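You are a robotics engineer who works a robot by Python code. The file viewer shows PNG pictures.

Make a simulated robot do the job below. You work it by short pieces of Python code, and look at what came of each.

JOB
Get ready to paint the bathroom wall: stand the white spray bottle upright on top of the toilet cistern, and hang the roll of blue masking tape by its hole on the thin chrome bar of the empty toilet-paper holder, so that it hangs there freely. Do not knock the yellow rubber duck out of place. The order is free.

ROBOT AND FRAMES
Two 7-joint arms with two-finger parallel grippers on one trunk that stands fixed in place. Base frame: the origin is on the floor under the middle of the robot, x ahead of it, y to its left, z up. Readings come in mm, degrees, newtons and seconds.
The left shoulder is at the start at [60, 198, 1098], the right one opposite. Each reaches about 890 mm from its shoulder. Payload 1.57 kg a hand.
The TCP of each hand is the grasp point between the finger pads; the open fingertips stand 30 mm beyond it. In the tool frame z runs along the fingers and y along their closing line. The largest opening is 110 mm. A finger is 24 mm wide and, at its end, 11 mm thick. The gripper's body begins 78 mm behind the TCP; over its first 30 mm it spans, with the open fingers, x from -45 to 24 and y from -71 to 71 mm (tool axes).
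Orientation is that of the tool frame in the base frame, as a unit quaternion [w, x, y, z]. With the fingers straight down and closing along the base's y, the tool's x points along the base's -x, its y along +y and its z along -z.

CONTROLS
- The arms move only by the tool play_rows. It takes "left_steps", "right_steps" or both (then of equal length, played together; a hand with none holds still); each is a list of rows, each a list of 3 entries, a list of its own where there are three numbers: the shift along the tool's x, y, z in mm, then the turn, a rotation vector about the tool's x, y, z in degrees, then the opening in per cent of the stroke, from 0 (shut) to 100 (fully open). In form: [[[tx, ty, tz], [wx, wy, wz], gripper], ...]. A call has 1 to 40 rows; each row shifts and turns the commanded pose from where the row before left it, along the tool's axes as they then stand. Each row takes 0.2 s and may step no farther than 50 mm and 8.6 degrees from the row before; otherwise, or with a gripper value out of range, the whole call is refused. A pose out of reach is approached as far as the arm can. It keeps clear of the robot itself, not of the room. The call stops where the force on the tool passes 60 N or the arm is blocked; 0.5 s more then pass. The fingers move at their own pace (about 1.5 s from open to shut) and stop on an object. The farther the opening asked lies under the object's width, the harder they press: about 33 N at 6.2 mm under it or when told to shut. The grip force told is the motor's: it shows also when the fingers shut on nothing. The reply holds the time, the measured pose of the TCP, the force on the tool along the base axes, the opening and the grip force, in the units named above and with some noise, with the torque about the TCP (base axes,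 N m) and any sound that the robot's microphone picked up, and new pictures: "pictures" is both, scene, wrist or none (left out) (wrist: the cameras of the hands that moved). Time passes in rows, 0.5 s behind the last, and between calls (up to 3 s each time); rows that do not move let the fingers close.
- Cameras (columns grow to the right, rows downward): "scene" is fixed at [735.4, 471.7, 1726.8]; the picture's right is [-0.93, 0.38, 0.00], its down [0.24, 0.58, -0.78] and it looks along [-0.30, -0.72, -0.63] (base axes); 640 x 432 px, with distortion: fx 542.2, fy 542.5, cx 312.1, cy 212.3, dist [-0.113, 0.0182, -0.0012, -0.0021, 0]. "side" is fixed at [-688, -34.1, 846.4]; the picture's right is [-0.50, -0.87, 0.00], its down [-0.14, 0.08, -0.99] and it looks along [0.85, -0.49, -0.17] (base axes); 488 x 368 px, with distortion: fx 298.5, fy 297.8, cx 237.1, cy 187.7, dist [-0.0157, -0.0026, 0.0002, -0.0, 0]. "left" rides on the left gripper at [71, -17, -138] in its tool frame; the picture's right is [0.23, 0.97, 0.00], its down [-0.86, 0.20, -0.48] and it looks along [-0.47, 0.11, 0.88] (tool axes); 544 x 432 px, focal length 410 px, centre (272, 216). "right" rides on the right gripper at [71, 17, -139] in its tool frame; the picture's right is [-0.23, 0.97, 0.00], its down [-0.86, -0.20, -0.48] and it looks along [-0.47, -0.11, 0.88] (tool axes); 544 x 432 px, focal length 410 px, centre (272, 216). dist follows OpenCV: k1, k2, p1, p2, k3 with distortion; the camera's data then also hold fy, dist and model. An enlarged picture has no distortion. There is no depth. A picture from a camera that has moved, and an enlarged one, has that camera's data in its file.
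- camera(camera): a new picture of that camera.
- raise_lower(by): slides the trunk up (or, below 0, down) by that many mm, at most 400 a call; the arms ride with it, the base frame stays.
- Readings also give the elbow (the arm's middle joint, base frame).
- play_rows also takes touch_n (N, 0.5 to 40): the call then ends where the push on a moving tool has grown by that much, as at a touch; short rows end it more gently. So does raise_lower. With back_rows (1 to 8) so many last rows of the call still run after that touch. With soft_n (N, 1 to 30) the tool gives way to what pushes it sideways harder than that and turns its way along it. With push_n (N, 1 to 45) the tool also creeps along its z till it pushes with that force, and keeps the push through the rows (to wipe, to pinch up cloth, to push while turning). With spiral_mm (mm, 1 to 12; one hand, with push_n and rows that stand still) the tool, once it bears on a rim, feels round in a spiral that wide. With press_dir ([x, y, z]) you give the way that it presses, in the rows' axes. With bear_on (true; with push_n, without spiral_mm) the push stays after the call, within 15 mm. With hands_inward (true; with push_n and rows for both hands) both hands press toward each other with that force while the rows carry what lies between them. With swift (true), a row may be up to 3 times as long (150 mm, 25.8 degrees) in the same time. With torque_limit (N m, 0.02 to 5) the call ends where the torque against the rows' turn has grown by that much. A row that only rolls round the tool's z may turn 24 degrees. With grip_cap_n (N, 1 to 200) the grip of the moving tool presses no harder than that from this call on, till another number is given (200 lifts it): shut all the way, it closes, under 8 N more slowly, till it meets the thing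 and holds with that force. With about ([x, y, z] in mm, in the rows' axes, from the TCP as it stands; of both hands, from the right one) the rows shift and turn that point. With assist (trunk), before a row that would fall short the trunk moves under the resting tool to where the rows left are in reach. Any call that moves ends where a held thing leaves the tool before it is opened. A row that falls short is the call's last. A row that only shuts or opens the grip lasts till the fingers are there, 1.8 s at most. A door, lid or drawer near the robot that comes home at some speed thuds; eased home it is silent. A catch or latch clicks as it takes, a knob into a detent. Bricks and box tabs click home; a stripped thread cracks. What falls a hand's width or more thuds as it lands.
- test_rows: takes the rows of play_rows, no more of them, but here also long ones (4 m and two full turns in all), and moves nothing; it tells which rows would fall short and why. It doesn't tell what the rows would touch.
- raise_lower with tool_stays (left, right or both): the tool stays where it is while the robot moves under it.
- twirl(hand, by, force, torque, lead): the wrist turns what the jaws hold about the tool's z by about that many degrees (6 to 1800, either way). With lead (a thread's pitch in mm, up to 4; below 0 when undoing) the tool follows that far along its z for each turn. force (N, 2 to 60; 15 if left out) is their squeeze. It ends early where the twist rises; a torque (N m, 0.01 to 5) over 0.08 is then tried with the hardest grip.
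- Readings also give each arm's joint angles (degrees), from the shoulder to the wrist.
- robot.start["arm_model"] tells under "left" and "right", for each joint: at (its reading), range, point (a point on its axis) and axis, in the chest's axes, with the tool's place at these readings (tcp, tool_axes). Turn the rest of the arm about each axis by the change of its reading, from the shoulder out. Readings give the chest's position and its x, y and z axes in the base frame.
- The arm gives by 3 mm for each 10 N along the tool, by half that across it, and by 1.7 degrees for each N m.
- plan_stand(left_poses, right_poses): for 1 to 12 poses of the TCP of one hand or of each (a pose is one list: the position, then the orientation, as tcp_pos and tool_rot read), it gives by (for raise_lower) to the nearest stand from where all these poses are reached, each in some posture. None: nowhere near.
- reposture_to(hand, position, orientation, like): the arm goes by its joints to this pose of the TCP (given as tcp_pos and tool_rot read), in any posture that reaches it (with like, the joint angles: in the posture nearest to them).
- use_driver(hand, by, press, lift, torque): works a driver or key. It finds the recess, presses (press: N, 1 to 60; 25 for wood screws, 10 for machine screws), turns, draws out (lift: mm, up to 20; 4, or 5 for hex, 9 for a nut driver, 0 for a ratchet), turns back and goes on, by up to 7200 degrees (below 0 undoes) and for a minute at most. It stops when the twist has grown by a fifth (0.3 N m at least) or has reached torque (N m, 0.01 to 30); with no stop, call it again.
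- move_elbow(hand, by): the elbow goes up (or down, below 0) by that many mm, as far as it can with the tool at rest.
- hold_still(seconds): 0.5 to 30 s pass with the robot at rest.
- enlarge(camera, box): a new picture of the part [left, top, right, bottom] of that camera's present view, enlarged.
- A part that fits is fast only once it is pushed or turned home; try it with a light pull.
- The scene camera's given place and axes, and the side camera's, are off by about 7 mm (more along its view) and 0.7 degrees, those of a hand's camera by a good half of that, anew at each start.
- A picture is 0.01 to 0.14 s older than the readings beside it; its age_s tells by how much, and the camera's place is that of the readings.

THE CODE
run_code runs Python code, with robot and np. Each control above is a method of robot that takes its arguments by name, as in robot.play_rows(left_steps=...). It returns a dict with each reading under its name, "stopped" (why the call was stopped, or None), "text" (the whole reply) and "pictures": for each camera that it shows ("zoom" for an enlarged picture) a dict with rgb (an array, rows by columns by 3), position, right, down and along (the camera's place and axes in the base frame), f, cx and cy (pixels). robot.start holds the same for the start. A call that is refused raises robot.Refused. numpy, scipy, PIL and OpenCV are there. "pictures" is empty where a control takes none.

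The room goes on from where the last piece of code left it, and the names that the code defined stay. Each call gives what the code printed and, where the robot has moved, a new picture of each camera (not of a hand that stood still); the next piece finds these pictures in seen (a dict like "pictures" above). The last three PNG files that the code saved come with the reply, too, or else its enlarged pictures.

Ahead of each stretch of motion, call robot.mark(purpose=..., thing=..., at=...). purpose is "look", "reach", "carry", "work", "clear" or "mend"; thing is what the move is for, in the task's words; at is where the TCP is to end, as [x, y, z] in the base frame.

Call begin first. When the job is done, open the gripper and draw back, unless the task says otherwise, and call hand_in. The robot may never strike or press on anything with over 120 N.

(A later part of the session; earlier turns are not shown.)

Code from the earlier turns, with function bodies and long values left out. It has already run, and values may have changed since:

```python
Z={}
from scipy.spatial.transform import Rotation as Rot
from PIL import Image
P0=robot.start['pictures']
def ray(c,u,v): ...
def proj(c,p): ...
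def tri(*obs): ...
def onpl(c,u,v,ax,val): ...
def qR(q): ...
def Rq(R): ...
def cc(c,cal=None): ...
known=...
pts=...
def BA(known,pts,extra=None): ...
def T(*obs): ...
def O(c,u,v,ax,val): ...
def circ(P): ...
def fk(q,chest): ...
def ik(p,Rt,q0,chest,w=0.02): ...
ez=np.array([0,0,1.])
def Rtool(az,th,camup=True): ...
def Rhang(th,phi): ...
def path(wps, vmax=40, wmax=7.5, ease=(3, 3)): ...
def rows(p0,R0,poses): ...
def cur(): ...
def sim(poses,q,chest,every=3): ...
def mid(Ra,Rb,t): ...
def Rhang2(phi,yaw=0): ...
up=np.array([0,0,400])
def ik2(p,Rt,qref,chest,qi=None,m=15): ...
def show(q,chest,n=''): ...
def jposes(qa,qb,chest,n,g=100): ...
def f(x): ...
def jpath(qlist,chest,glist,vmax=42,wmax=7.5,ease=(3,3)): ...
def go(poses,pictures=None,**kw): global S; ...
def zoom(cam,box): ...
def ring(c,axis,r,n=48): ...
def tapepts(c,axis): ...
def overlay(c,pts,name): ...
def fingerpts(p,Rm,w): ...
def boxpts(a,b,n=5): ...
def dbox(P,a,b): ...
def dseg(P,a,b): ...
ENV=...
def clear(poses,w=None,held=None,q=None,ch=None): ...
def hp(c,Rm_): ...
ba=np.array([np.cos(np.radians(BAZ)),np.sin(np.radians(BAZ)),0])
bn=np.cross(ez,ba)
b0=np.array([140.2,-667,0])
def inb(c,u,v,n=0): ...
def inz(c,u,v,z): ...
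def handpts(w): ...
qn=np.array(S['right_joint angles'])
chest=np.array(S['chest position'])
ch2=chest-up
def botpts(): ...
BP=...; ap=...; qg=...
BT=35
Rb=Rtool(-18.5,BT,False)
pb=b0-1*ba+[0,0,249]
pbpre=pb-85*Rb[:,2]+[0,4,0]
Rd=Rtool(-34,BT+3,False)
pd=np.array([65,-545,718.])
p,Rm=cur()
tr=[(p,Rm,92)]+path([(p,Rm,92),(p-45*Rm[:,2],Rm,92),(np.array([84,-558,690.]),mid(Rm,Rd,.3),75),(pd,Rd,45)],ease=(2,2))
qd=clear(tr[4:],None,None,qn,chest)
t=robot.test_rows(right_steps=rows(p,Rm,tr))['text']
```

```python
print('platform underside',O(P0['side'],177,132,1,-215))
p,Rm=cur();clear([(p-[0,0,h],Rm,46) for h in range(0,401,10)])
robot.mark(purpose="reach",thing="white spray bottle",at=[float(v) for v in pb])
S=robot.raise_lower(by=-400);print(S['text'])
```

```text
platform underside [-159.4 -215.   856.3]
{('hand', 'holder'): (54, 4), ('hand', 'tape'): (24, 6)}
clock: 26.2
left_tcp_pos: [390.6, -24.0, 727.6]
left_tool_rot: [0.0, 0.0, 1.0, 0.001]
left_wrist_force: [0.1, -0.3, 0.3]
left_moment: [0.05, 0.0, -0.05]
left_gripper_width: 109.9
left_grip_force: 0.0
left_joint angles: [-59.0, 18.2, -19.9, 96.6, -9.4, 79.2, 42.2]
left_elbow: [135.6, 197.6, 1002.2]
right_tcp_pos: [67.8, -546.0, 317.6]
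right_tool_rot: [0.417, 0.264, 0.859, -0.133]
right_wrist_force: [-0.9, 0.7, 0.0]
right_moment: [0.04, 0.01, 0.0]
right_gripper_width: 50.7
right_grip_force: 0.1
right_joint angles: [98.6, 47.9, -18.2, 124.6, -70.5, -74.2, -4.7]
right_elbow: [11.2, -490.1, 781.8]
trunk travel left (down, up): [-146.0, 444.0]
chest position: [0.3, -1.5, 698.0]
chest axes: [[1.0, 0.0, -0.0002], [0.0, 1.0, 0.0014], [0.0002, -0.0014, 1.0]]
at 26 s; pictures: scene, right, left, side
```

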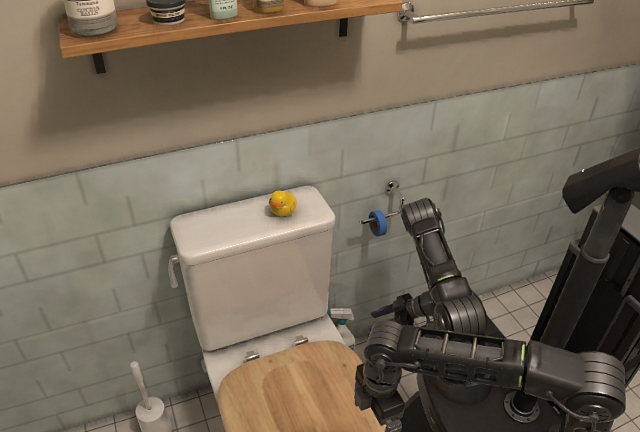

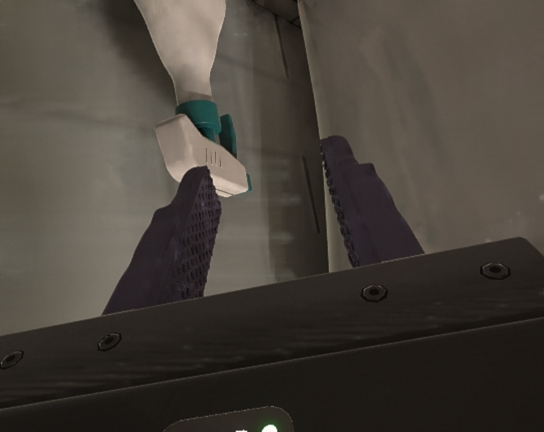

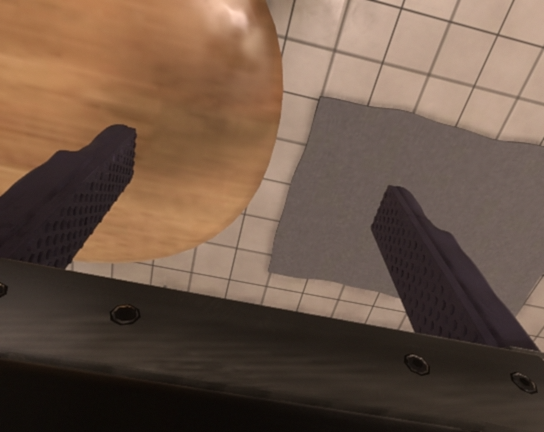

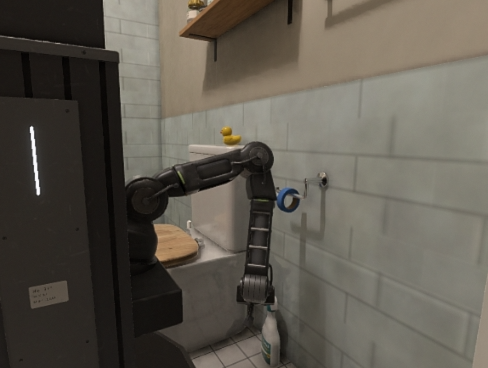

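```python
Z['r_b']=zoom('right',[110,50,310,210])
overlay(Z['r_b'],list(botpts())+ring(b0+[0,0,213],ez,15,24)+ring(b0+[0,0,193],ez,15,24),'a.png')
p,Rm=cur();ch2=np.array(S['chest position']);qn=np.array(S['right_joint angles'])
ENV['bottle']=lambda P:np.minimum(dbox((P-b0)@np.array([ba,bn,ez]).T,[-38,-12,228],[58,12,265]),dseg(P,b0,b0+[0,0,200])-16)
ap=path([(p,Rm,45),(pbpre+[-3,8,6],Rb,45),(pb-45*Rb[:,2],Rb,45),(pb,Rb,45)],vmax=30,ease=(2,4))
qg=clear(ap,None,None,qn,ch2);show(qg,ch2)
sim(ap,qn,ch2,2)
print(robot.test_rows(right_steps=rows(p,Rm,ap))['text'])
```

```text
{('hand', 'wall'): (10, 8), ('hand', 'bowl'): (75, 8), ('hand', 'bottle'): (11, 4), ('arm', 'wall'): (57, 8), ('arm', 'holder'): (65, 6), ('arm', 'tape'): (40, 8)}
 tcp [ 139. -667.  249.] z [ 0.78 -0.26 -0.57] q [102.  62.  -1.  86. -91. -59.  15.] elb [  -2. -503.  706.] wr [ -50. -604.  388.] cam [  -2. -602.  271.]
0 tcp [  68. -556.  317.] q [ 98.  48. -19. 122. -73. -74.  -3.] e 0.0 elb [  13. -494.  782.] wr [ -95. -453.  466.] cam [ -53. -460.  346.]
2 tcp [  69. -609.  311.] q [ 97.  52. -20. 104. -84. -75.   8.] e 0.0 elb [  16. -500.  760.] wr [-116. -538.  452.] cam [ -69. -538.  334.]
4 tcp [  91. -649.  285.] q [ 95.  58. -18.  92. -85. -73.  15.] e 0.0 elb [  24. -506.  728.] wr [ -98. -586.  425.] cam [ -51. -584.  307.]
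6 tcp [ 125. -663.  259.] q [ 92.  62. -16.  87. -82. -69.  16.] e 0.0 elb [  37. -508.  706.] wr [ -63. -600.  398.] cam [ -16. -598.  280.]
8 tcp [ 139. -667.  249.] q [ 91.  64. -15.  86. -81. -68.  16.] e 0.0 elb [  43. -509.  698.] wr [ -50. -604.  388.] cam [  -2. -602.  271.]
every row is in reach
at 26 s; pictures: scene, side, a.png
```

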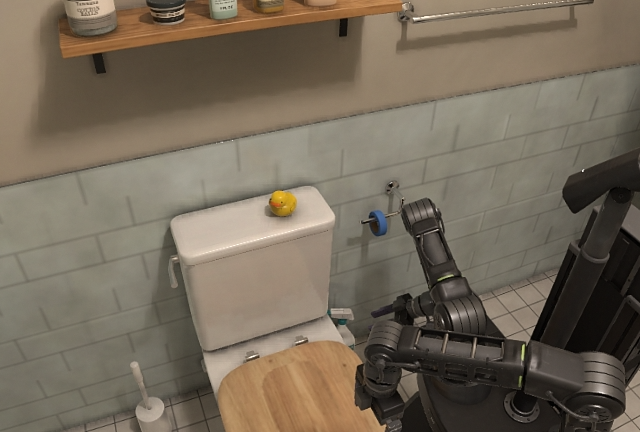

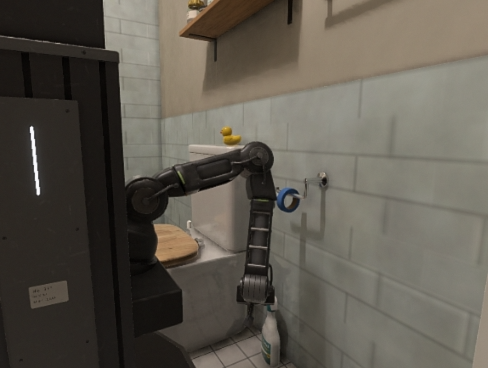

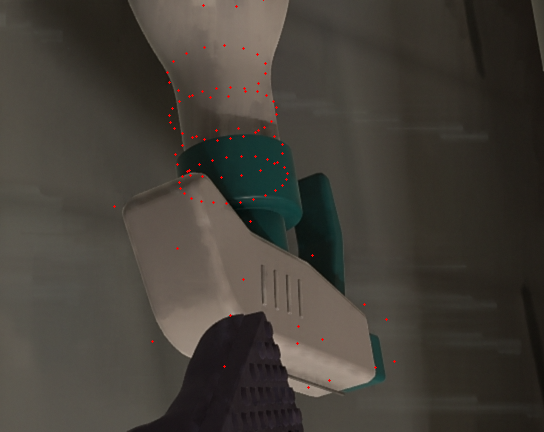

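```python
pts2={k:list(v) for k,v in pts.items()}
pts2['tip'].append((Z['r_h0'],209,128,1))
pts2['tapec']=[(Z['scene_tape'],286,204,1),(Z['r_tape'],279,276,1),(Z['side_top'],181,146,1.5)]
pts2['vent']=[(Z['r_b'],282,291,1),(Z['scene_bottle'],318,151,1),(Z['side_head'],225,135,1)]
known2=known[:5]+[(k[0],k[1],k[2],k[3],3.0) for k in known[5:]]
X=BA(known2,pts2)
c=Z['r_b']
print('neck',T((c,232,135),(Z['side_bottle'],227,133),(Z['scene_bottle'],302,196)))
print('collar',T((c,239,180),(Z['side_bottle'],226,117),(Z['scene_bottle'],303,181)))
for n in ('blf','blb','vent'): print(n,((X[n]-b0)@np.array([ba,bn,ez]).T).round(1))
print('side face',[inb(c,u,v,11) for u,v in [(205,175),(250,229),(310,263),(366,312),(374,375),(245,300)]])
print('trigger',[inb(c,u,v,6) for u,v in [(326,174),(343,235),(344,290)]])
print('floor/wall',O(Z['side_bottle'],335,372,2,0),O(Z['scene_bottle'],376,281,2,0),O(Z['right_bh'],297,0,2,0))
overlay(Z['r_b'],list(botpts())+ring(b0+[0,0,213],ez,15,24)+ring(b0+[0,0,193],ez,15,24)+fingerpts(*cur(),50.7),'a.png')
```

```text
scene [-1.650e+00 -5.170e+00  1.643e+01 -1.000e-02  2.700e-01 -3.900e-01]
side [ 1.11 -0.62  0.95 -0.    0.   -0.3 ]
right [ 1.28  0.81 -3.06 -0.59 -0.04  0.09]
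left [-0. -0.  0. -0. -0. -0.]
tip [ 110.  -654.5  681.1] [np.float64(0.6), np.float64(0.5), np.float64(0.2), np.float64(0.6)]
duckhead [ 380.7 -604.   871.3] [np.float64(0.9), np.float64(0.7), np.float64(1.0)]
duckeye [ 381.9 -582.3  875.6] [np.float64(0.2), np.float64(0.1), np.float64(0.3)]
blf [ 178.8 -679.2  268.4] [np.float64(1.0), np.float64(1.9), np.float64(1.9)]
blb [ 118.1 -660.1  265.1] [np.float64(0.1), np.float64(1.0), np.float64(1.0)]
hinge1 [ 374.7 -470.8  439.4] [np.float64(1.1), np.float64(1.1), np.float64(1.3)]
hinge2 [ 524.5 -471.5  438.8] [np.float64(2.9), np.float64(1.7), np.float64(1.3)]
tapec [ 563.6 -651.6  840. ] [np.float64(0.4), np.float64(0.6), np.float64(1.1)]
vent [ 139.1 -653.1  250.7] [np.float64(0.4), np.float64(0.2), np.float64(0.2)]
known [np.float64(0.5), np.float64(0.2), np.float64(0.7), np.float64(0.5), np.float64(0.3), np.float64(0.1), np.float64(1.7)]
neck (array([ 141.6, -665.7,  197.6]), [1.5, 0.8, 1.2])
collar (array([ 141.8, -665. ,  212.4]), [0.9, 0.2, 1.1])
blf [ 4.050e+01 -1.000e-01  2.684e+02]
blb [-23.1  -0.  265.1]
vent [ -5.2  13.  250.7]
side face [array([-30. , 224.6]), array([-12.8, 234.3]), array([ 16.4, 236.6]), array([ 46.9, 245.3]), array([ 45. , 265.9]), array([-20.4, 255.5])]
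trigger [array([ 45.4, 198.2]), array([ 50.1, 217.5]), array([ 44.4, 237.2])]
floor/wall [  46.6 -720.9    0. ] [  49.8 -723.5   -0. ] [  48.  -726.6    0. ]
at 26 s; pictures: a.png
```

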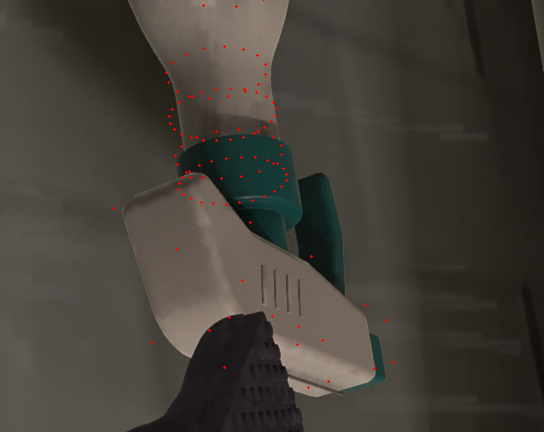

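```python
b0=np.array([141.7,-666.0,0]);pb=b0-1*ba+[0,0,252.5];Rb=Rtool(-17.7,BT,False);pbpre=pb-85*Rb[:,2]+[0,4,0]
p,Rm=cur()
ap=path([(p,Rm,45),(pbpre+[-3,8,6],Rb,45),(pb-45*Rb[:,2],Rb,45),(pb,Rb,45)],vmax=27,ease=(2,4))
r=go(ap)
Z['r_g']=zoom('right',[160,40,380,260]);z=zoom('scene',[300,280,406,352])
```

```text
clock: 28.5
left_tcp_pos: [390.7, -24.0, 727.2]
left_tool_rot: [0.0, 0.0, 1.0, 0.001]
left_wrist_force: [-0.6, -0.9, 0.5]
left_moment: [0.0, -0.02, 0.02]
left_gripper_width: 109.9
left_grip_force: 0.1
left_joint angles: [-59.0, 18.2, -19.9, 96.8, -9.4, 79.0, 42.2]
left_elbow: [136.7, 197.2, 998.9]
right_tcp_pos: [139.7, -664.8, 252.1]
right_tool_rot: [0.458, 0.138, 0.876, -0.069]
right_wrist_force: [0.1, -0.1, -0.3]
right_moment: [-0.04, 0.01, -0.03]
right_gripper_width: 50.7
right_grip_force: 0.0
right_joint angles: [98.8, 61.9, -5.4, 85.7, -88.7, -62.4, 15.8]
right_elbow: [13.4, -503.8, 708.9]
right joints allow a turn about the tool's z of: [150.0, -180.0]
trunk travel left (down, up): [-146.0, 444.0]
chest position: [-0.8, -1.7, 698.7]
chest axes: [[1.0, 0.0, -0.0003], [0.0, 1.0, 0.0017], [0.0003, -0.0017, 1.0]]
at 29 s; pictures: scene, right, side, 077_zoom.png, 078_zoom.png
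```

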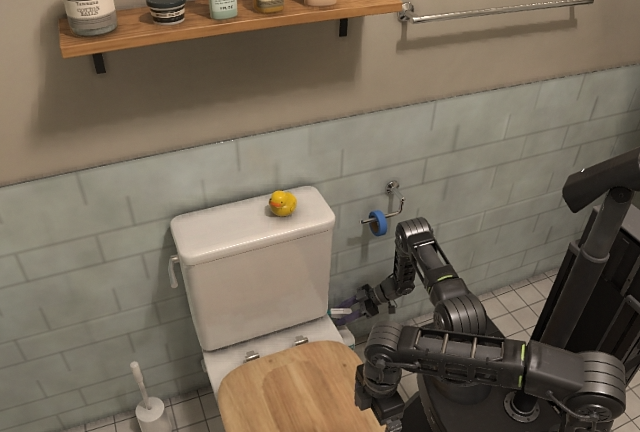

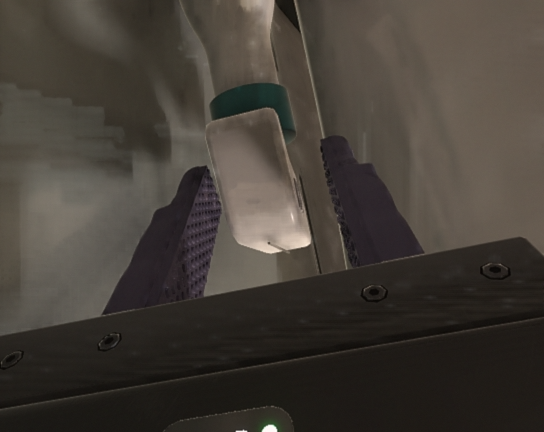

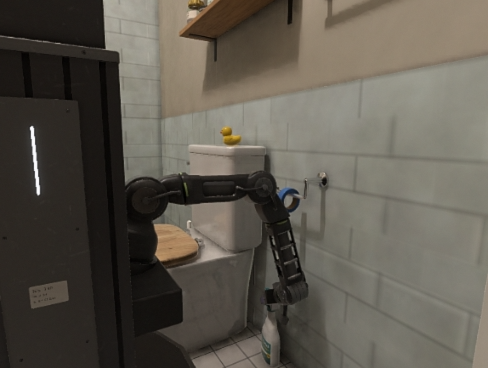

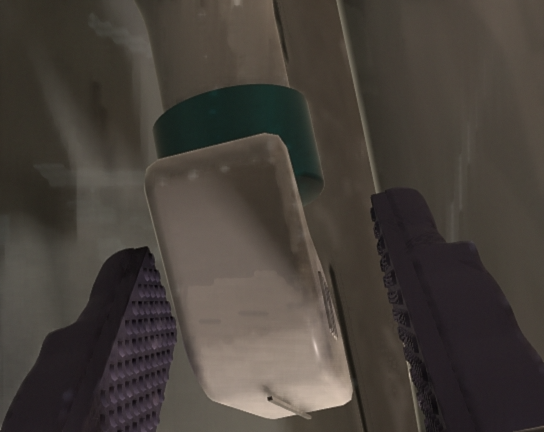

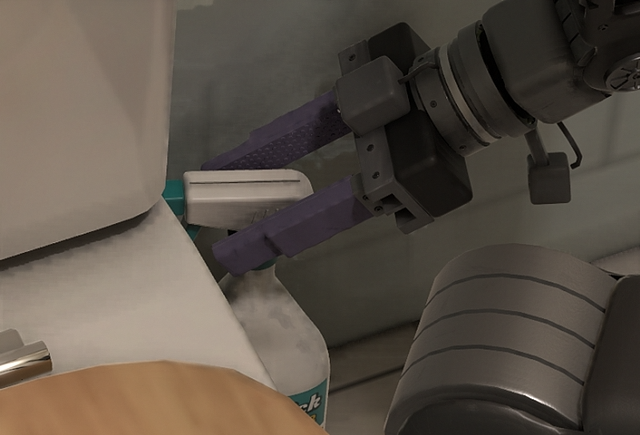

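```python
p,Rm=cur()
r=go([(p,Rm,0)])
p,Rm=cur();pgb,Rgb=p.copy(),Rm.copy();qn=np.array(S['right_joint angles'])
BP=(botpts()+[0,0,0]-p)@Rm
pout=np.array([135,-525,370.])
lift=path([(p,Rm,0),(p+[0,10,35],Rm,0),(pout,Rm,0)],vmax=28,ease=(3,3))
q=clear(lift,24,BP,qn,ch2)
ch3=ch2+up
clear([(pout+[0,0,h],Rm,0) for h in range(0,401,20)],24,BP)
Rp=Rot.from_euler('z',5,degrees=True).as_matrix()@Rm;pp=np.array([530,-612,816+p[2]])
def carrypath(ps,Rs):
    return path([(ps,Rs,0),(np.array([145,-505,980.]),Rs,0),(np.array([260,-485,1095.]),mid(Rs,Rp,.5),0),(np.array([420,-492,1102.]),Rp,0),(np.array([512,-550,1098.]),Rp,0),(pp+[0,0,14],Rp,0)],vmax=36,ease=(3,4))
carry=carrypath(pout+up,Rm)
q=clear(carry,24,BP,q,ch3);show(q,ch3)
seq=lift[1::2]+[(a_-up,b_,g) for a_,b_,g in carry+[(pp,Rp,0),(pp-70*Rp[:,2]*[1.2,1.2,.3],Rp,0)]]
print(len(seq),robot.test_rows(right_steps=rows(p,Rm,seq))['text'])
```

```text
clock: 29.7
left_tcp_pos: [390.7, -24.1, 727.2]
left_tool_rot: [0.0, 0.0, 1.0, 0.001]
left_wrist_force: [-0.2, -0.2, -0.1]
left_mean force: [0.21, -0.23, -0.14]
left_moment: [0.0, 0.01, 0.01]
left_gripper_width: 109.9
left_grip_force: 0.1
left_joint angles: [-59.0, 18.2, -19.9, 96.8, -9.4, 79.0, 42.2]
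left_elbow: [136.7, 197.2, 998.9]
right_tcp_pos: [140.2, -664.6, 251.8]
right_tool_rot: [0.456, 0.136, 0.877, -0.069]
right_wrist_force: [0.2, 0.4, -0.2]
right_mean force: [0.13, -0.36, 0.27]
right_moment: [-0.09, 0.07, 0.05]
right_gripper_width: 24.2
right_grip_force: 32.8
right_joint angles: [98.7, 61.8, -5.4, 85.8, -88.6, -62.2, 15.6]
right_elbow: [13.4, -503.8, 708.9]
right joints allow a turn about the tool's z of: [150.0, -180.0]
trunk travel left (down, up): [-146.0, 444.0]
chest position: [-0.8, -1.7, 698.7]
chest axes: [[1.0, 0.0, -0.0003], [0.0, 1.0, 0.0017], [0.0003, -0.0017, 1.0]]
{('hand', 'wall'): (16, 0), ('hand', 'bowl'): (76, 9), ('hand', 'bottle'): (0, 0), ('held', 'wall'): (22, 0), ('held', 'cist'): (61, 9), ('held', 'bowl'): (54, 0), ('held', 'bottle'): (-7, 3), ('arm', 'wall'): (57, 0), ('arm', 'holder'): (58, 2), ('arm', 'tape'): (30, 1)}
{('hand', 'cist'): (73, 20), ('hand', 'holder'): (82, 12), ('hand', 'bowl'): (76, 0), ('hand', 'tape'): (49, 10), ('held', 'cist'): (46, 20), ('held', 'bowl'): (60, 2), ('held', 'tape'): (86, 20), ('held', 'bottle'): (88, 2)}
{('hand', 'wall'): (62, 23), ('hand', 'cist'): (71, 1), ('hand', 'shelf'): (39, 21), ('held', 'wall'): (74, 23), ('held', 'cist'): (13, 10), ('held', 'duck'): (39, 18), ('held', 'tape'): (85, 1), ('arm', 'shelf'): (22, 23)}
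 tcp [ 530. -612. 1082.] z [ 0.8  -0.18 -0.57] q [  84.   10.   40.   98. -139.  -21.  103.] elb [  92. -376. 1351.] wr [ 336. -569. 1222.] cam [ 383. -562. 1104.]
31 every row is in reach
at 30 s; pictures: scene, right, side
```

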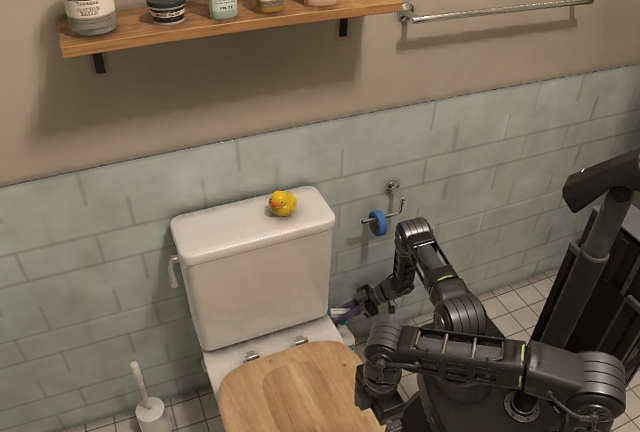

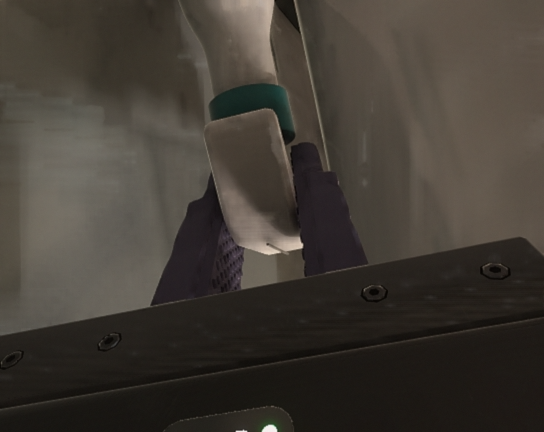

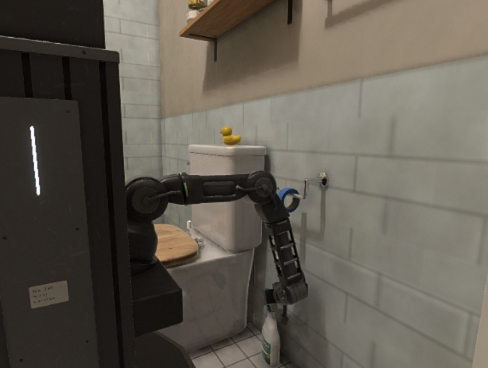

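```python
PB0=dict(seen['right']);PB0['cam']='right'
del ENV['bottle']
robot.mark(purpose="carry",thing="white spray bottle",at=[float(v) for v in pp])
r=go(lift)
```

```text
clock: 32.1
left_tcp_pos: [390.8, -24.1, 727.1]
left_tool_rot: [0.0, 0.0, 1.0, 0.001]
left_wrist_force: [0.5, 0.2, -0.2]
left_moment: [0.01, 0.0, -0.01]
left_gripper_width: 109.9
left_grip_force: 0.1
left_joint angles: [-59.0, 18.2, -19.9, 96.6, -9.4, 79.3, 42.2]
left_elbow: [136.5, 196.2, 998.6]
right_tcp_pos: [134.6, -524.4, 370.8]
right_tool_rot: [0.457, 0.136, 0.876, -0.069]
right_wrist_force: [-0.2, -0.4, -8.1]
right_moment: [0.05, -0.01, 0.01]
right_gripper_width: 24.2
right_grip_force: 32.7
right_joint angles: [102.5, 36.3, -8.1, 128.6, -87.2, -66.2, -3.9]
right_elbow: [5.8, -467.1, 843.5]
right joints allow a turn about the tool's z of: [170.0, -170.0]
trunk travel left (down, up): [-146.0, 444.0]
chest position: [-0.1, -1.4, 697.2]
chest axes: [[1.0, 0.0, -0.0004], [0.0, 1.0, 0.0018], [0.0004, -0.0018, 1.0]]
at 32 s; pictures: scene, right, side
```

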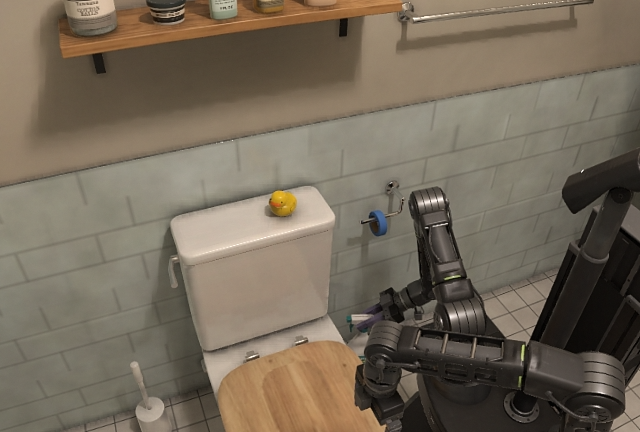

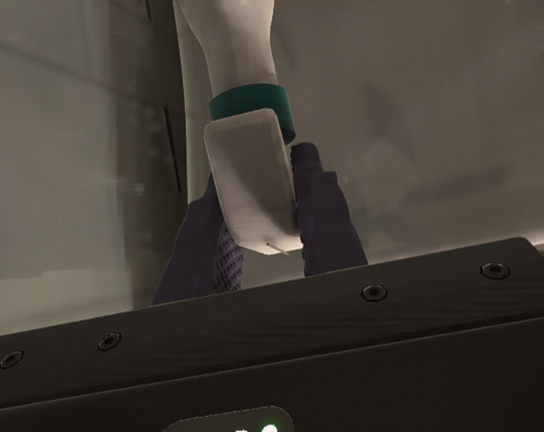

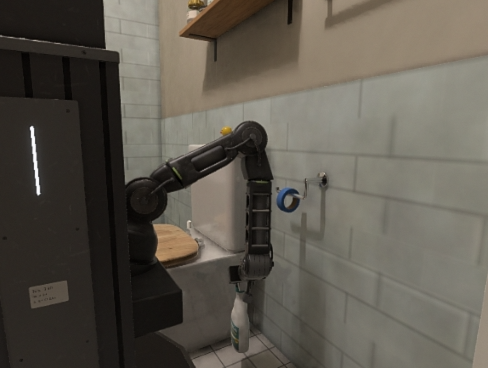

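```python
S=robot.raise_lower(by=400);print(S['text'])
p,Rm=cur();qn=np.array(S['right_joint angles']);ch3=np.array(S['chest position'])
def carrypath(ps,Rs):
    return path([(ps,Rs,0),(np.array([142,-502,985.]),Rs,0),(np.array([250,-480,1100.]),mid(Rs,Rp,.5),0),(np.array([420,-492,1104.]),Rp,0),(np.array([512,-550,1098.]),Rp,0),(pp+[0,0,14],Rp,0)],vmax=34,ease=(3,4))
carry=carrypath(p,Rm)
q=clear(carry,24,BP,qn,ch3);sim(carry+[(pp,Rp,0)],qn,ch3,2)
print(len(carry),robot.test_rows(right_steps=rows(p,Rm,carry+[(pp,Rp,0),(pp-70*Rp[:,2]*[1.2,1.2,.3],Rp,0)]))['text'])
```

```text
clock: 37.6
left_tcp_pos: [390.3, -24.1, 1126.0]
left_tool_rot: [0.0, 0.0, 1.0, 0.001]
left_wrist_force: [-0.9, 0.0, -0.1]
left_moment: [-0.05, -0.04, -0.02]
left_gripper_width: 109.9
left_grip_force: 0.1
left_joint angles: [-59.1, 18.2, -20.1, 96.9, -9.4, 79.0, 42.1]
left_elbow: [136.9, 196.3, 1396.9]
right_tcp_pos: [133.8, -526.6, 768.6]
right_tool_rot: [0.457, 0.136, 0.876, -0.07]
right_wrist_force: [-0.5, -0.4, -8.5]
right_moment: [0.01, 0.0, -0.01]
right_gripper_width: 24.2
right_grip_force: 33.4
right_joint angles: [103.1, 36.4, -7.5, 128.4, -87.4, -65.9, -4.0]
right_elbow: [7.6, -468.9, 1239.3]
trunk travel left (down, up): [-546.0, 44.0]
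chest position: [0.5, -3.4, 1098.2]
chest axes: [[1.0, 0.0, -0.0004], [0.0, 1.0, 0.0019], [0.0004, -0.0019, 1.0]]
{('hand', 'wall'): (62, 24), ('hand', 'cist'): (72, 1), ('hand', 'shelf'): (39, 22), ('held', 'wall'): (74, 24), ('held', 'cist'): (15, 24), ('held', 'duck'): (38, 18), ('held', 'tape'): (84, 1), ('arm', 'shelf'): (22, 24)}
0 tcp [ 134. -526.  776.] q [103.  35.  -8. 129. -88. -66.  -4.] e 0.0 elb [   8. -469. 1246.] wr [ -56. -466.  915.] cam [  -8. -463.  798.]
2 tcp [ 134. -521.  825.] q [103.  25.  -9. 135. -92. -66.   1.] e 0.0 elb [  18. -439. 1292.] wr [ -56. -461.  964.] cam [  -8. -458.  847.]
4 tcp [ 136. -514.  892.] q [103.  10. -11. 141. -99. -66.  11.] e 0.0 elb [  33. -383. 1349.] wr [ -54. -454. 1031.] cam [  -6. -451.  913.]
6 tcp [ 140. -506.  959.] q [ 104.   -6.  -11.  144. -107.  -67.   24.] e 0.0 elb [  52. -310. 1389.] wr [ -50. -446. 1098.] cam [  -2. -443.  980.]
8 tcp [ 155. -496. 1022.] q [ 105.  -21.   -9.  145. -113.  -69.   39.] e 0.0 elb [  74. -233. 1407.] wr [ -35. -437. 1162.] cam [  13. -433. 1044.]
10 tcp [ 197. -485. 1073.] q [ 103.  -34.   -3.  145. -114.  -69.   54.] e 0.0 elb [  91. -167. 1405.] wr [   6. -430. 1213.] cam [  54. -426. 1095.]
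12 tcp [ 257. -480. 1100.] q [ 100.  -40.    7.  144. -109.  -65.   64.] e 0.0 elb [  94. -134. 1400.] wr [  64. -429. 1240.] cam [ 112. -424. 1122.]
14 tcp [ 324. -483. 1103.] q [  97.  -38.   19.  141. -103.  -56.   69.] e 0.0 elb [  91. -142. 1402.] wr [ 131. -436. 1242.] cam [ 178. -430. 1125.]
16 tcp [ 391. -488. 1104.] q [ 96. -32.  31. 135. -98. -47.  73.] e 0.0 elb [  91. -169. 1406.] wr [ 197. -445. 1244.] cam [ 244. -438. 1126.]
18 tcp [ 456. -504. 1103.] q [ 97. -22.  43. 125. -99. -36.  77.] e 0.0 elb [  96. -218. 1406.] wr [ 262. -461. 1243.] cam [ 309. -454. 1125.]
20 tcp [ 508. -545. 1099.] q [ 101.   -6.   55.  112. -114.  -23.   87.] e 0.0 elb [  91. -301. 1391.] wr [ 314. -502. 1238.] cam [ 361. -494. 1121.]
22 tcp [ 528. -593. 1087.] q [  92.    8.   50.  102. -138.  -19.  103.] e 0.0 elb [  85. -366. 1360.] wr [ 333. -550. 1227.] cam [ 380. -543. 1109.]
24 tcp [ 530. -612. 1082.] q [  90.   11.   47.   98. -143.  -20.  106.] e 0.0 elb [  87. -382. 1349.] wr [ 336. -569. 1222.] cam [ 383. -562. 1104.]
25 tcp [ 530. -612. 1068.] q [  90.   13.   48.   99. -142.  -18.  103.] e 0.0 elb [  86. -389. 1344.] wr [ 336. -569. 1208.] cam [ 383. -562. 1090.]
25 every row is in reach
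at 38 s; pictures: scene, right, left, side
```

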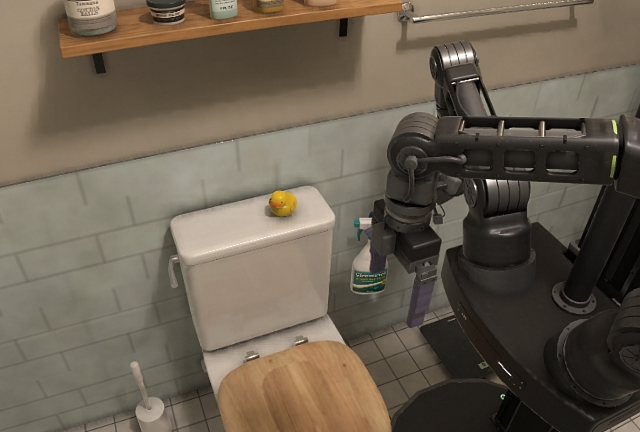

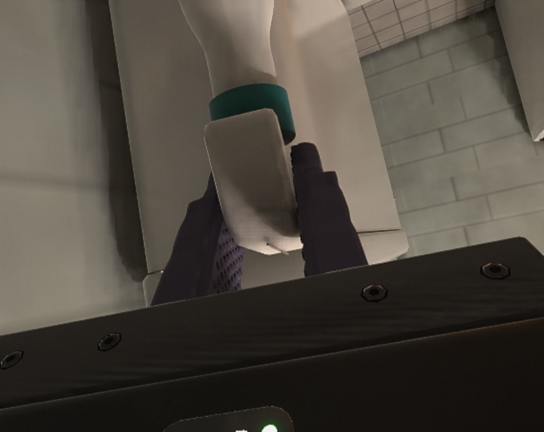

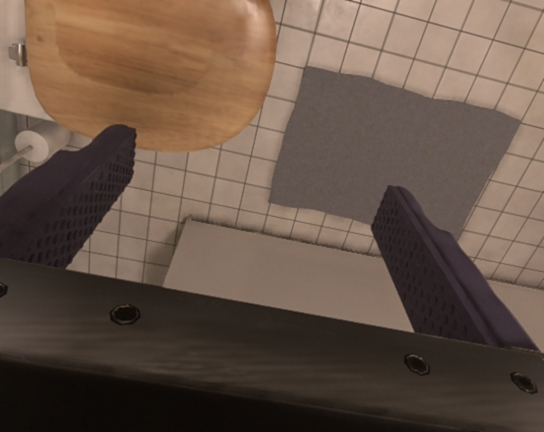

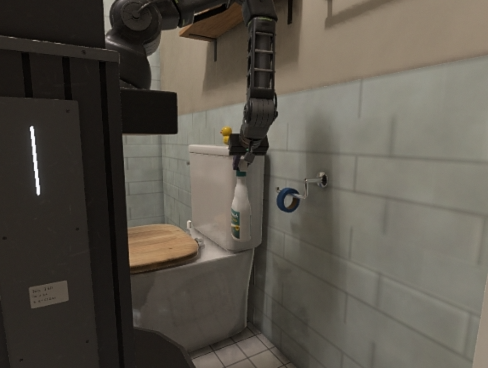

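```python
r=go(carry)
z=zoom('side',[150,55,290,160]);z=zoom('scene',[140,100,350,260])
```

```text
clock: 43.7
left_tcp_pos: [391.4, -25.9, 1126.6]
left_tool_rot: [-0.001, 0.0, 1.0, 0.001]
left_wrist_force: [0.5, 0.0, -0.5]
left_moment: [0.0, 0.02, 0.01]
left_gripper_width: 109.9
left_grip_force: 0.1
left_joint angles: [-59.1, 18.1, -20.1, 97.0, -9.4, 79.0, 42.2]
left_elbow: [137.3, 198.9, 1401.1]
right_tcp_pos: [529.0, -609.6, 1084.2]
right_tool_rot: [0.457, 0.096, 0.883, -0.048]
right_wrist_force: [-0.4, 0.3, -8.5]
right_moment: [-0.03, 0.03, 0.04]
right_gripper_width: 24.2
right_grip_force: 33.1
right_joint angles: [93.2, 10.9, 51.1, 98.3, -144.1, -20.1, 107.0]
right_elbow: [83.3, -377.5, 1348.8]
right joints allow a turn about the tool's z of: [70.0, -290.0]
trunk travel left (down, up): [-546.0, 44.0]
chest position: [1.2, -1.9, 1098.0]
chest axes: [[1.0, 0.0, -0.0015], [0.0, 1.0, 0.0018], [0.0015, -0.0018, 1.0]]
at 44 s; pictures: scene, right, side, 089_zoom.png, 090_zoom.png
```

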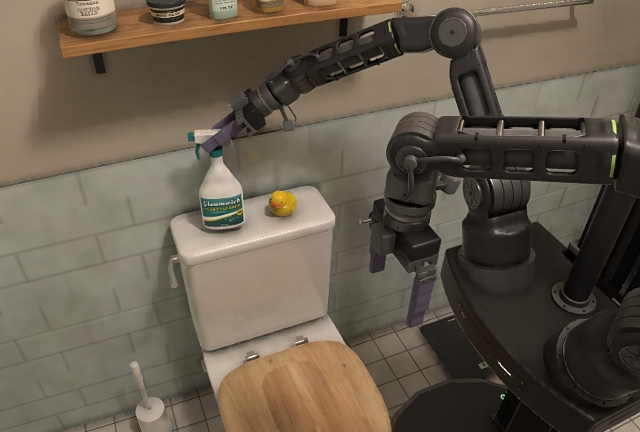

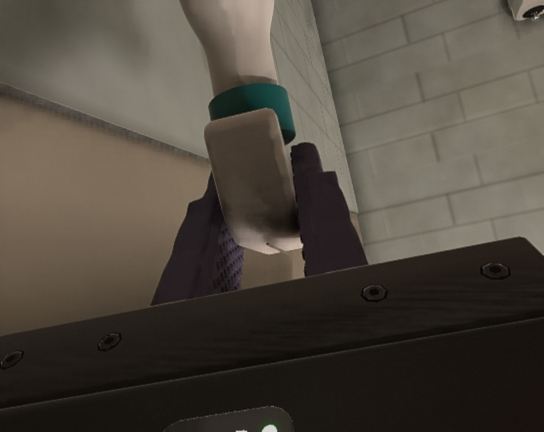

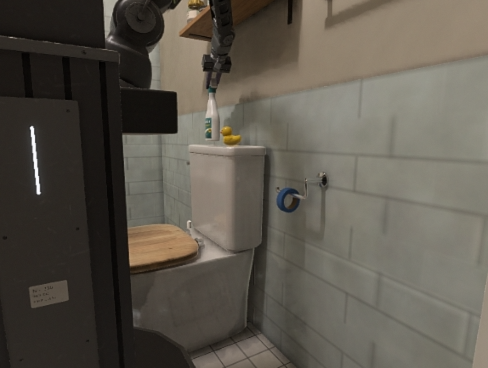

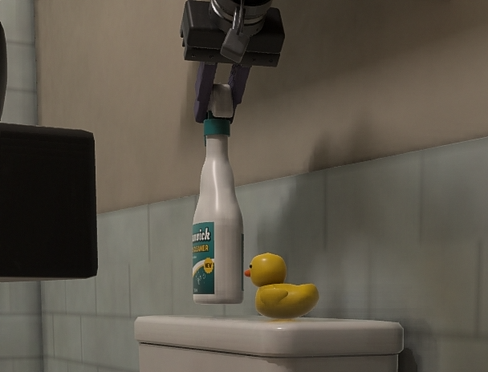

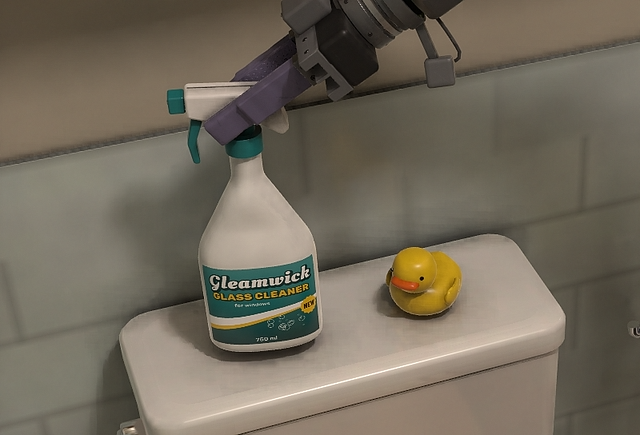

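```python
p,Rm=cur()
dz=np.cumsum([3,4,4,3,2,1.5,1.5,1.5,1.5,1.5])
r=go([(p-[0,0,d],Rm,0) for d in dz],touch_n=5)
z=zoom('side',[180,80,280,155])
```

```text
clock: 45.7
left_tcp_pos: [391.4, -26.1, 1126.6]
left_tool_rot: [-0.001, 0.0, 1.0, 0.001]
left_wrist_force: [-0.1, -0.1, 0.5]
left_moment: [-0.06, -0.02, -0.02]
left_gripper_width: 109.9
left_grip_force: 0.1
left_joint angles: [-59.1, 18.1, -20.1, 96.9, -9.4, 79.0, 42.2]
left_elbow: [137.3, 198.9, 1401.1]
right_tcp_pos: [529.4, -610.0, 1069.0]
right_tool_rot: [0.458, 0.097, 0.882, -0.048]
right_wrist_force: [-0.6, 0.6, -5.9]
right_moment: [0.03, 0.03, 0.03]
right_gripper_width: 24.2
right_grip_force: 33.0
right_joint angles: [93.3, 12.8, 51.4, 99.3, -142.6, -18.1, 103.9]
right_elbow: [81.8, -387.4, 1345.5]
right joints allow a turn about the tool's z of: [80.0, -290.0]
trunk travel left (down, up): [-547.0, 43.0]
chest position: [1.1, -1.9, 1098.0]
chest axes: [[1.0, 0.0, -0.0014], [0.0, 1.0, 0.0017], [0.0014, -0.0017, 1.0]]
stopped in row 8 (right hand): the force on the tool changed by as much as was asked; the commanded pose now lies on the row's line, as far along as the tool got
at 46 s; pictures: scene, right, side, 093_zoom.png
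```

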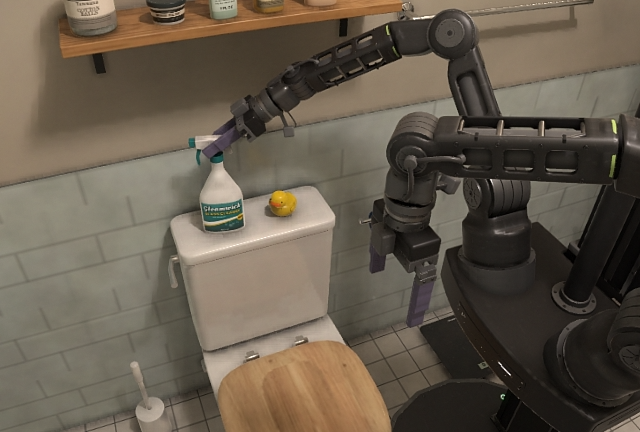

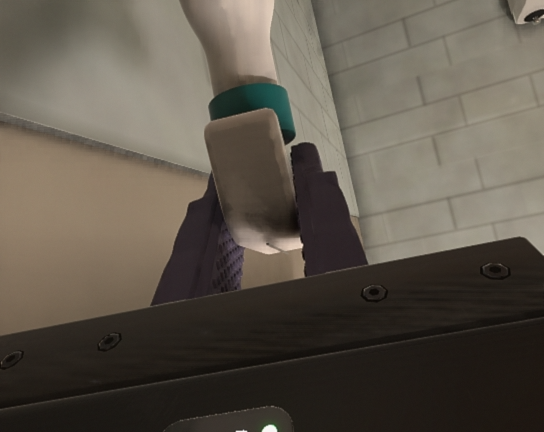

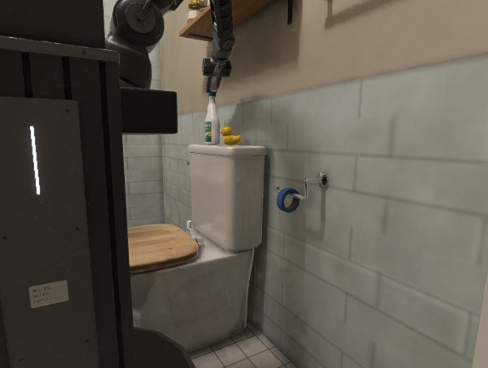

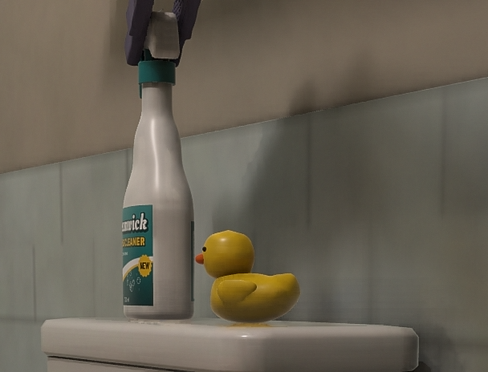

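```python
p,Rm=cur();qn=np.array(S['right_joint angles'])
h=Rm[:,2]*[1,1,0];h/=np.linalg.norm(h)
p1=p-[0,0,1.5];pe=p-135*h+[0,35,22]
BW=BP@Rm.T+p
ENV['bottle']=lambda P:dbox((P-p)@np.array([h,np.cross(ez,h),ez]).T,[-40,-13,-28],[60,13,16])
back=path([(p1,Rm,60),(p1-80*h+[0,0,17],Rm,75),(pe,Rm,85)],vmax=28,ease=(3,3))
seq=[(p1,Rm,0),(p1,Rm,60)]+back
clear(seq[1:],None,None,qn,ch3)
t=robot.test_rows(right_steps=rows(p,Rm,seq))['text'];print(t)
if t.startswith('every'):
    robot.mark(purpose="clear",thing="white spray bottle",at=[float(v) for v in pe])
    r=go(seq)
    zt=zoom('scene',[160,165,345,290]);zs=zoom('side',[180,80,340,220]);zc=zoom('scene',[335,172,441,244])
    Image.fromarray(np.vstack([Z['scene_top']['rgb'][:260],zt['rgb'][:260]]).astype(np.uint8)).save('a.png')
    Image.fromarray(zs['rgb'].astype(np.uint8)).save('b.png');Image.fromarray(zoom('side',[250,160,330,220])['rgb'].astype(np.uint8)).save('c.png')
```

```text
{('hand', 'wall'): (61, 2), ('hand', 'shelf'): (41, 5), ('hand', 'bottle'): (19, 2), ('arm', 'shelf'): (28, 3)}
every row is in reach
clock: 50.1
left_tcp_pos: [391.1, -25.8, 1126.7]
left_tool_rot: [-0.001, 0.0, 1.0, 0.001]
left_wrist_force: [-0.2, 0.5, -0.4]
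left_moment: [-0.04, -0.03, 0.0]
left_gripper_width: 109.9
left_grip_force: 0.0
left_joint angles: [-59.1, 18.3, -20.1, 96.8, -9.4, 79.0, 42.2]
left_elbow: [136.9, 196.5, 1396.8]
right_tcp_pos: [397.8, -546.7, 1090.6]
right_tool_rot: [0.457, 0.098, 0.882, -0.051]
right_wrist_force: [-1.3, -0.4, -0.3]
right_moment: [-0.01, 0.0, 0.0]
right_gripper_width: 94.2
right_grip_force: 0.0
right_joint angles: [106.8, -21.4, 38.7, 125.2, -99.1, -46.6, 69.8]
right_elbow: [106.6, -229.4, 1403.0]
right joints allow a turn about the tool's z of: [100.0, -240.0]
trunk travel left (down, up): [-547.0, 43.0]
chest position: [0.5, -1.1, 1098.6]
chest axes: [[1.0, 0.0, -0.0009], [0.0, 1.0, 0.001], [0.0009, -0.001, 1.0]]
at 50 s; pictures: scene, right, side, a.png, b.png, c.png
```

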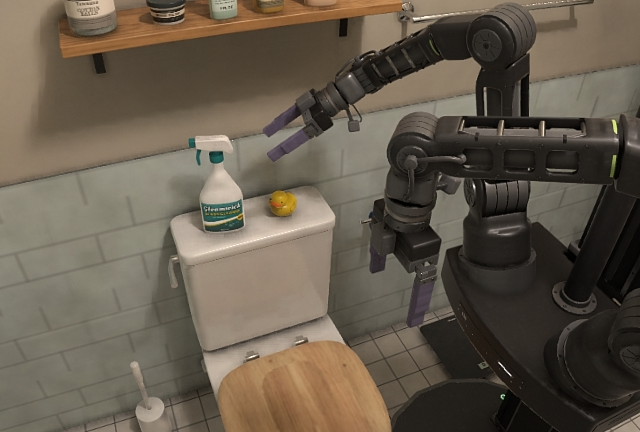

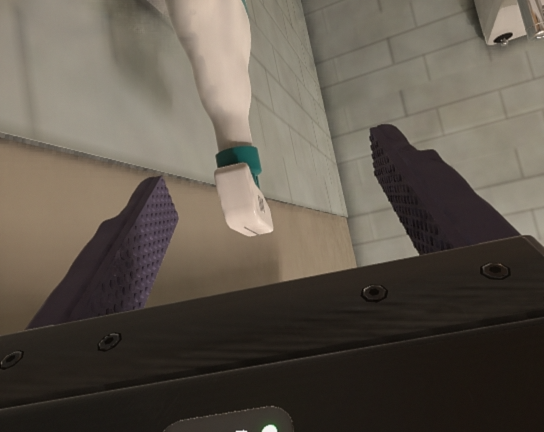

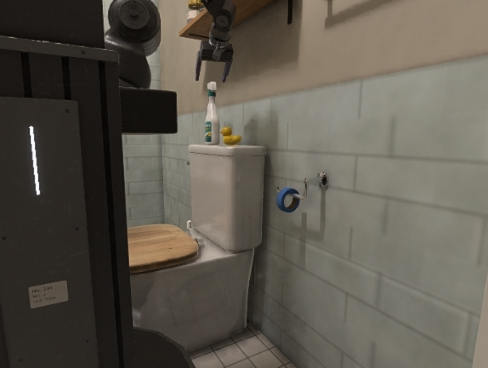

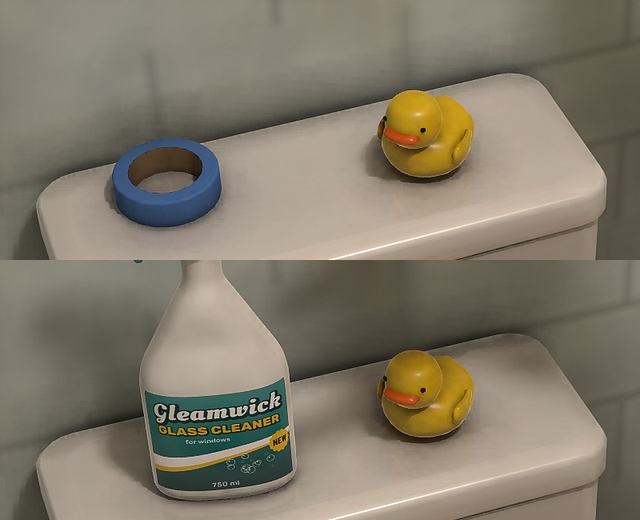

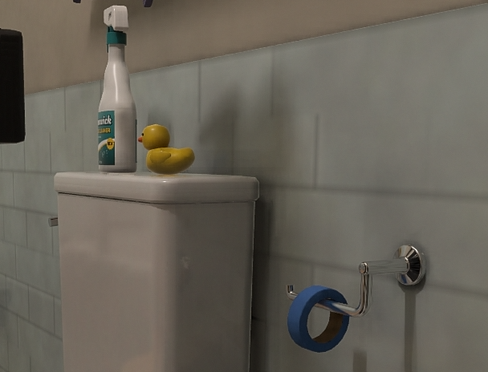

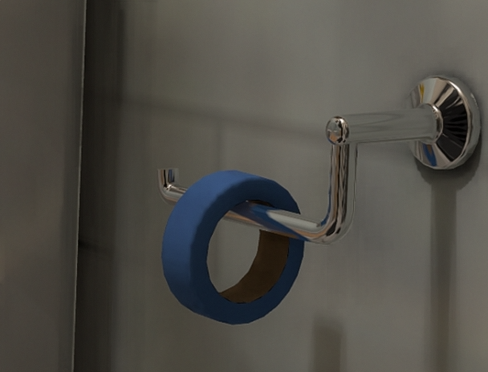

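Request:
hand_in()

```text
Handed in.
```

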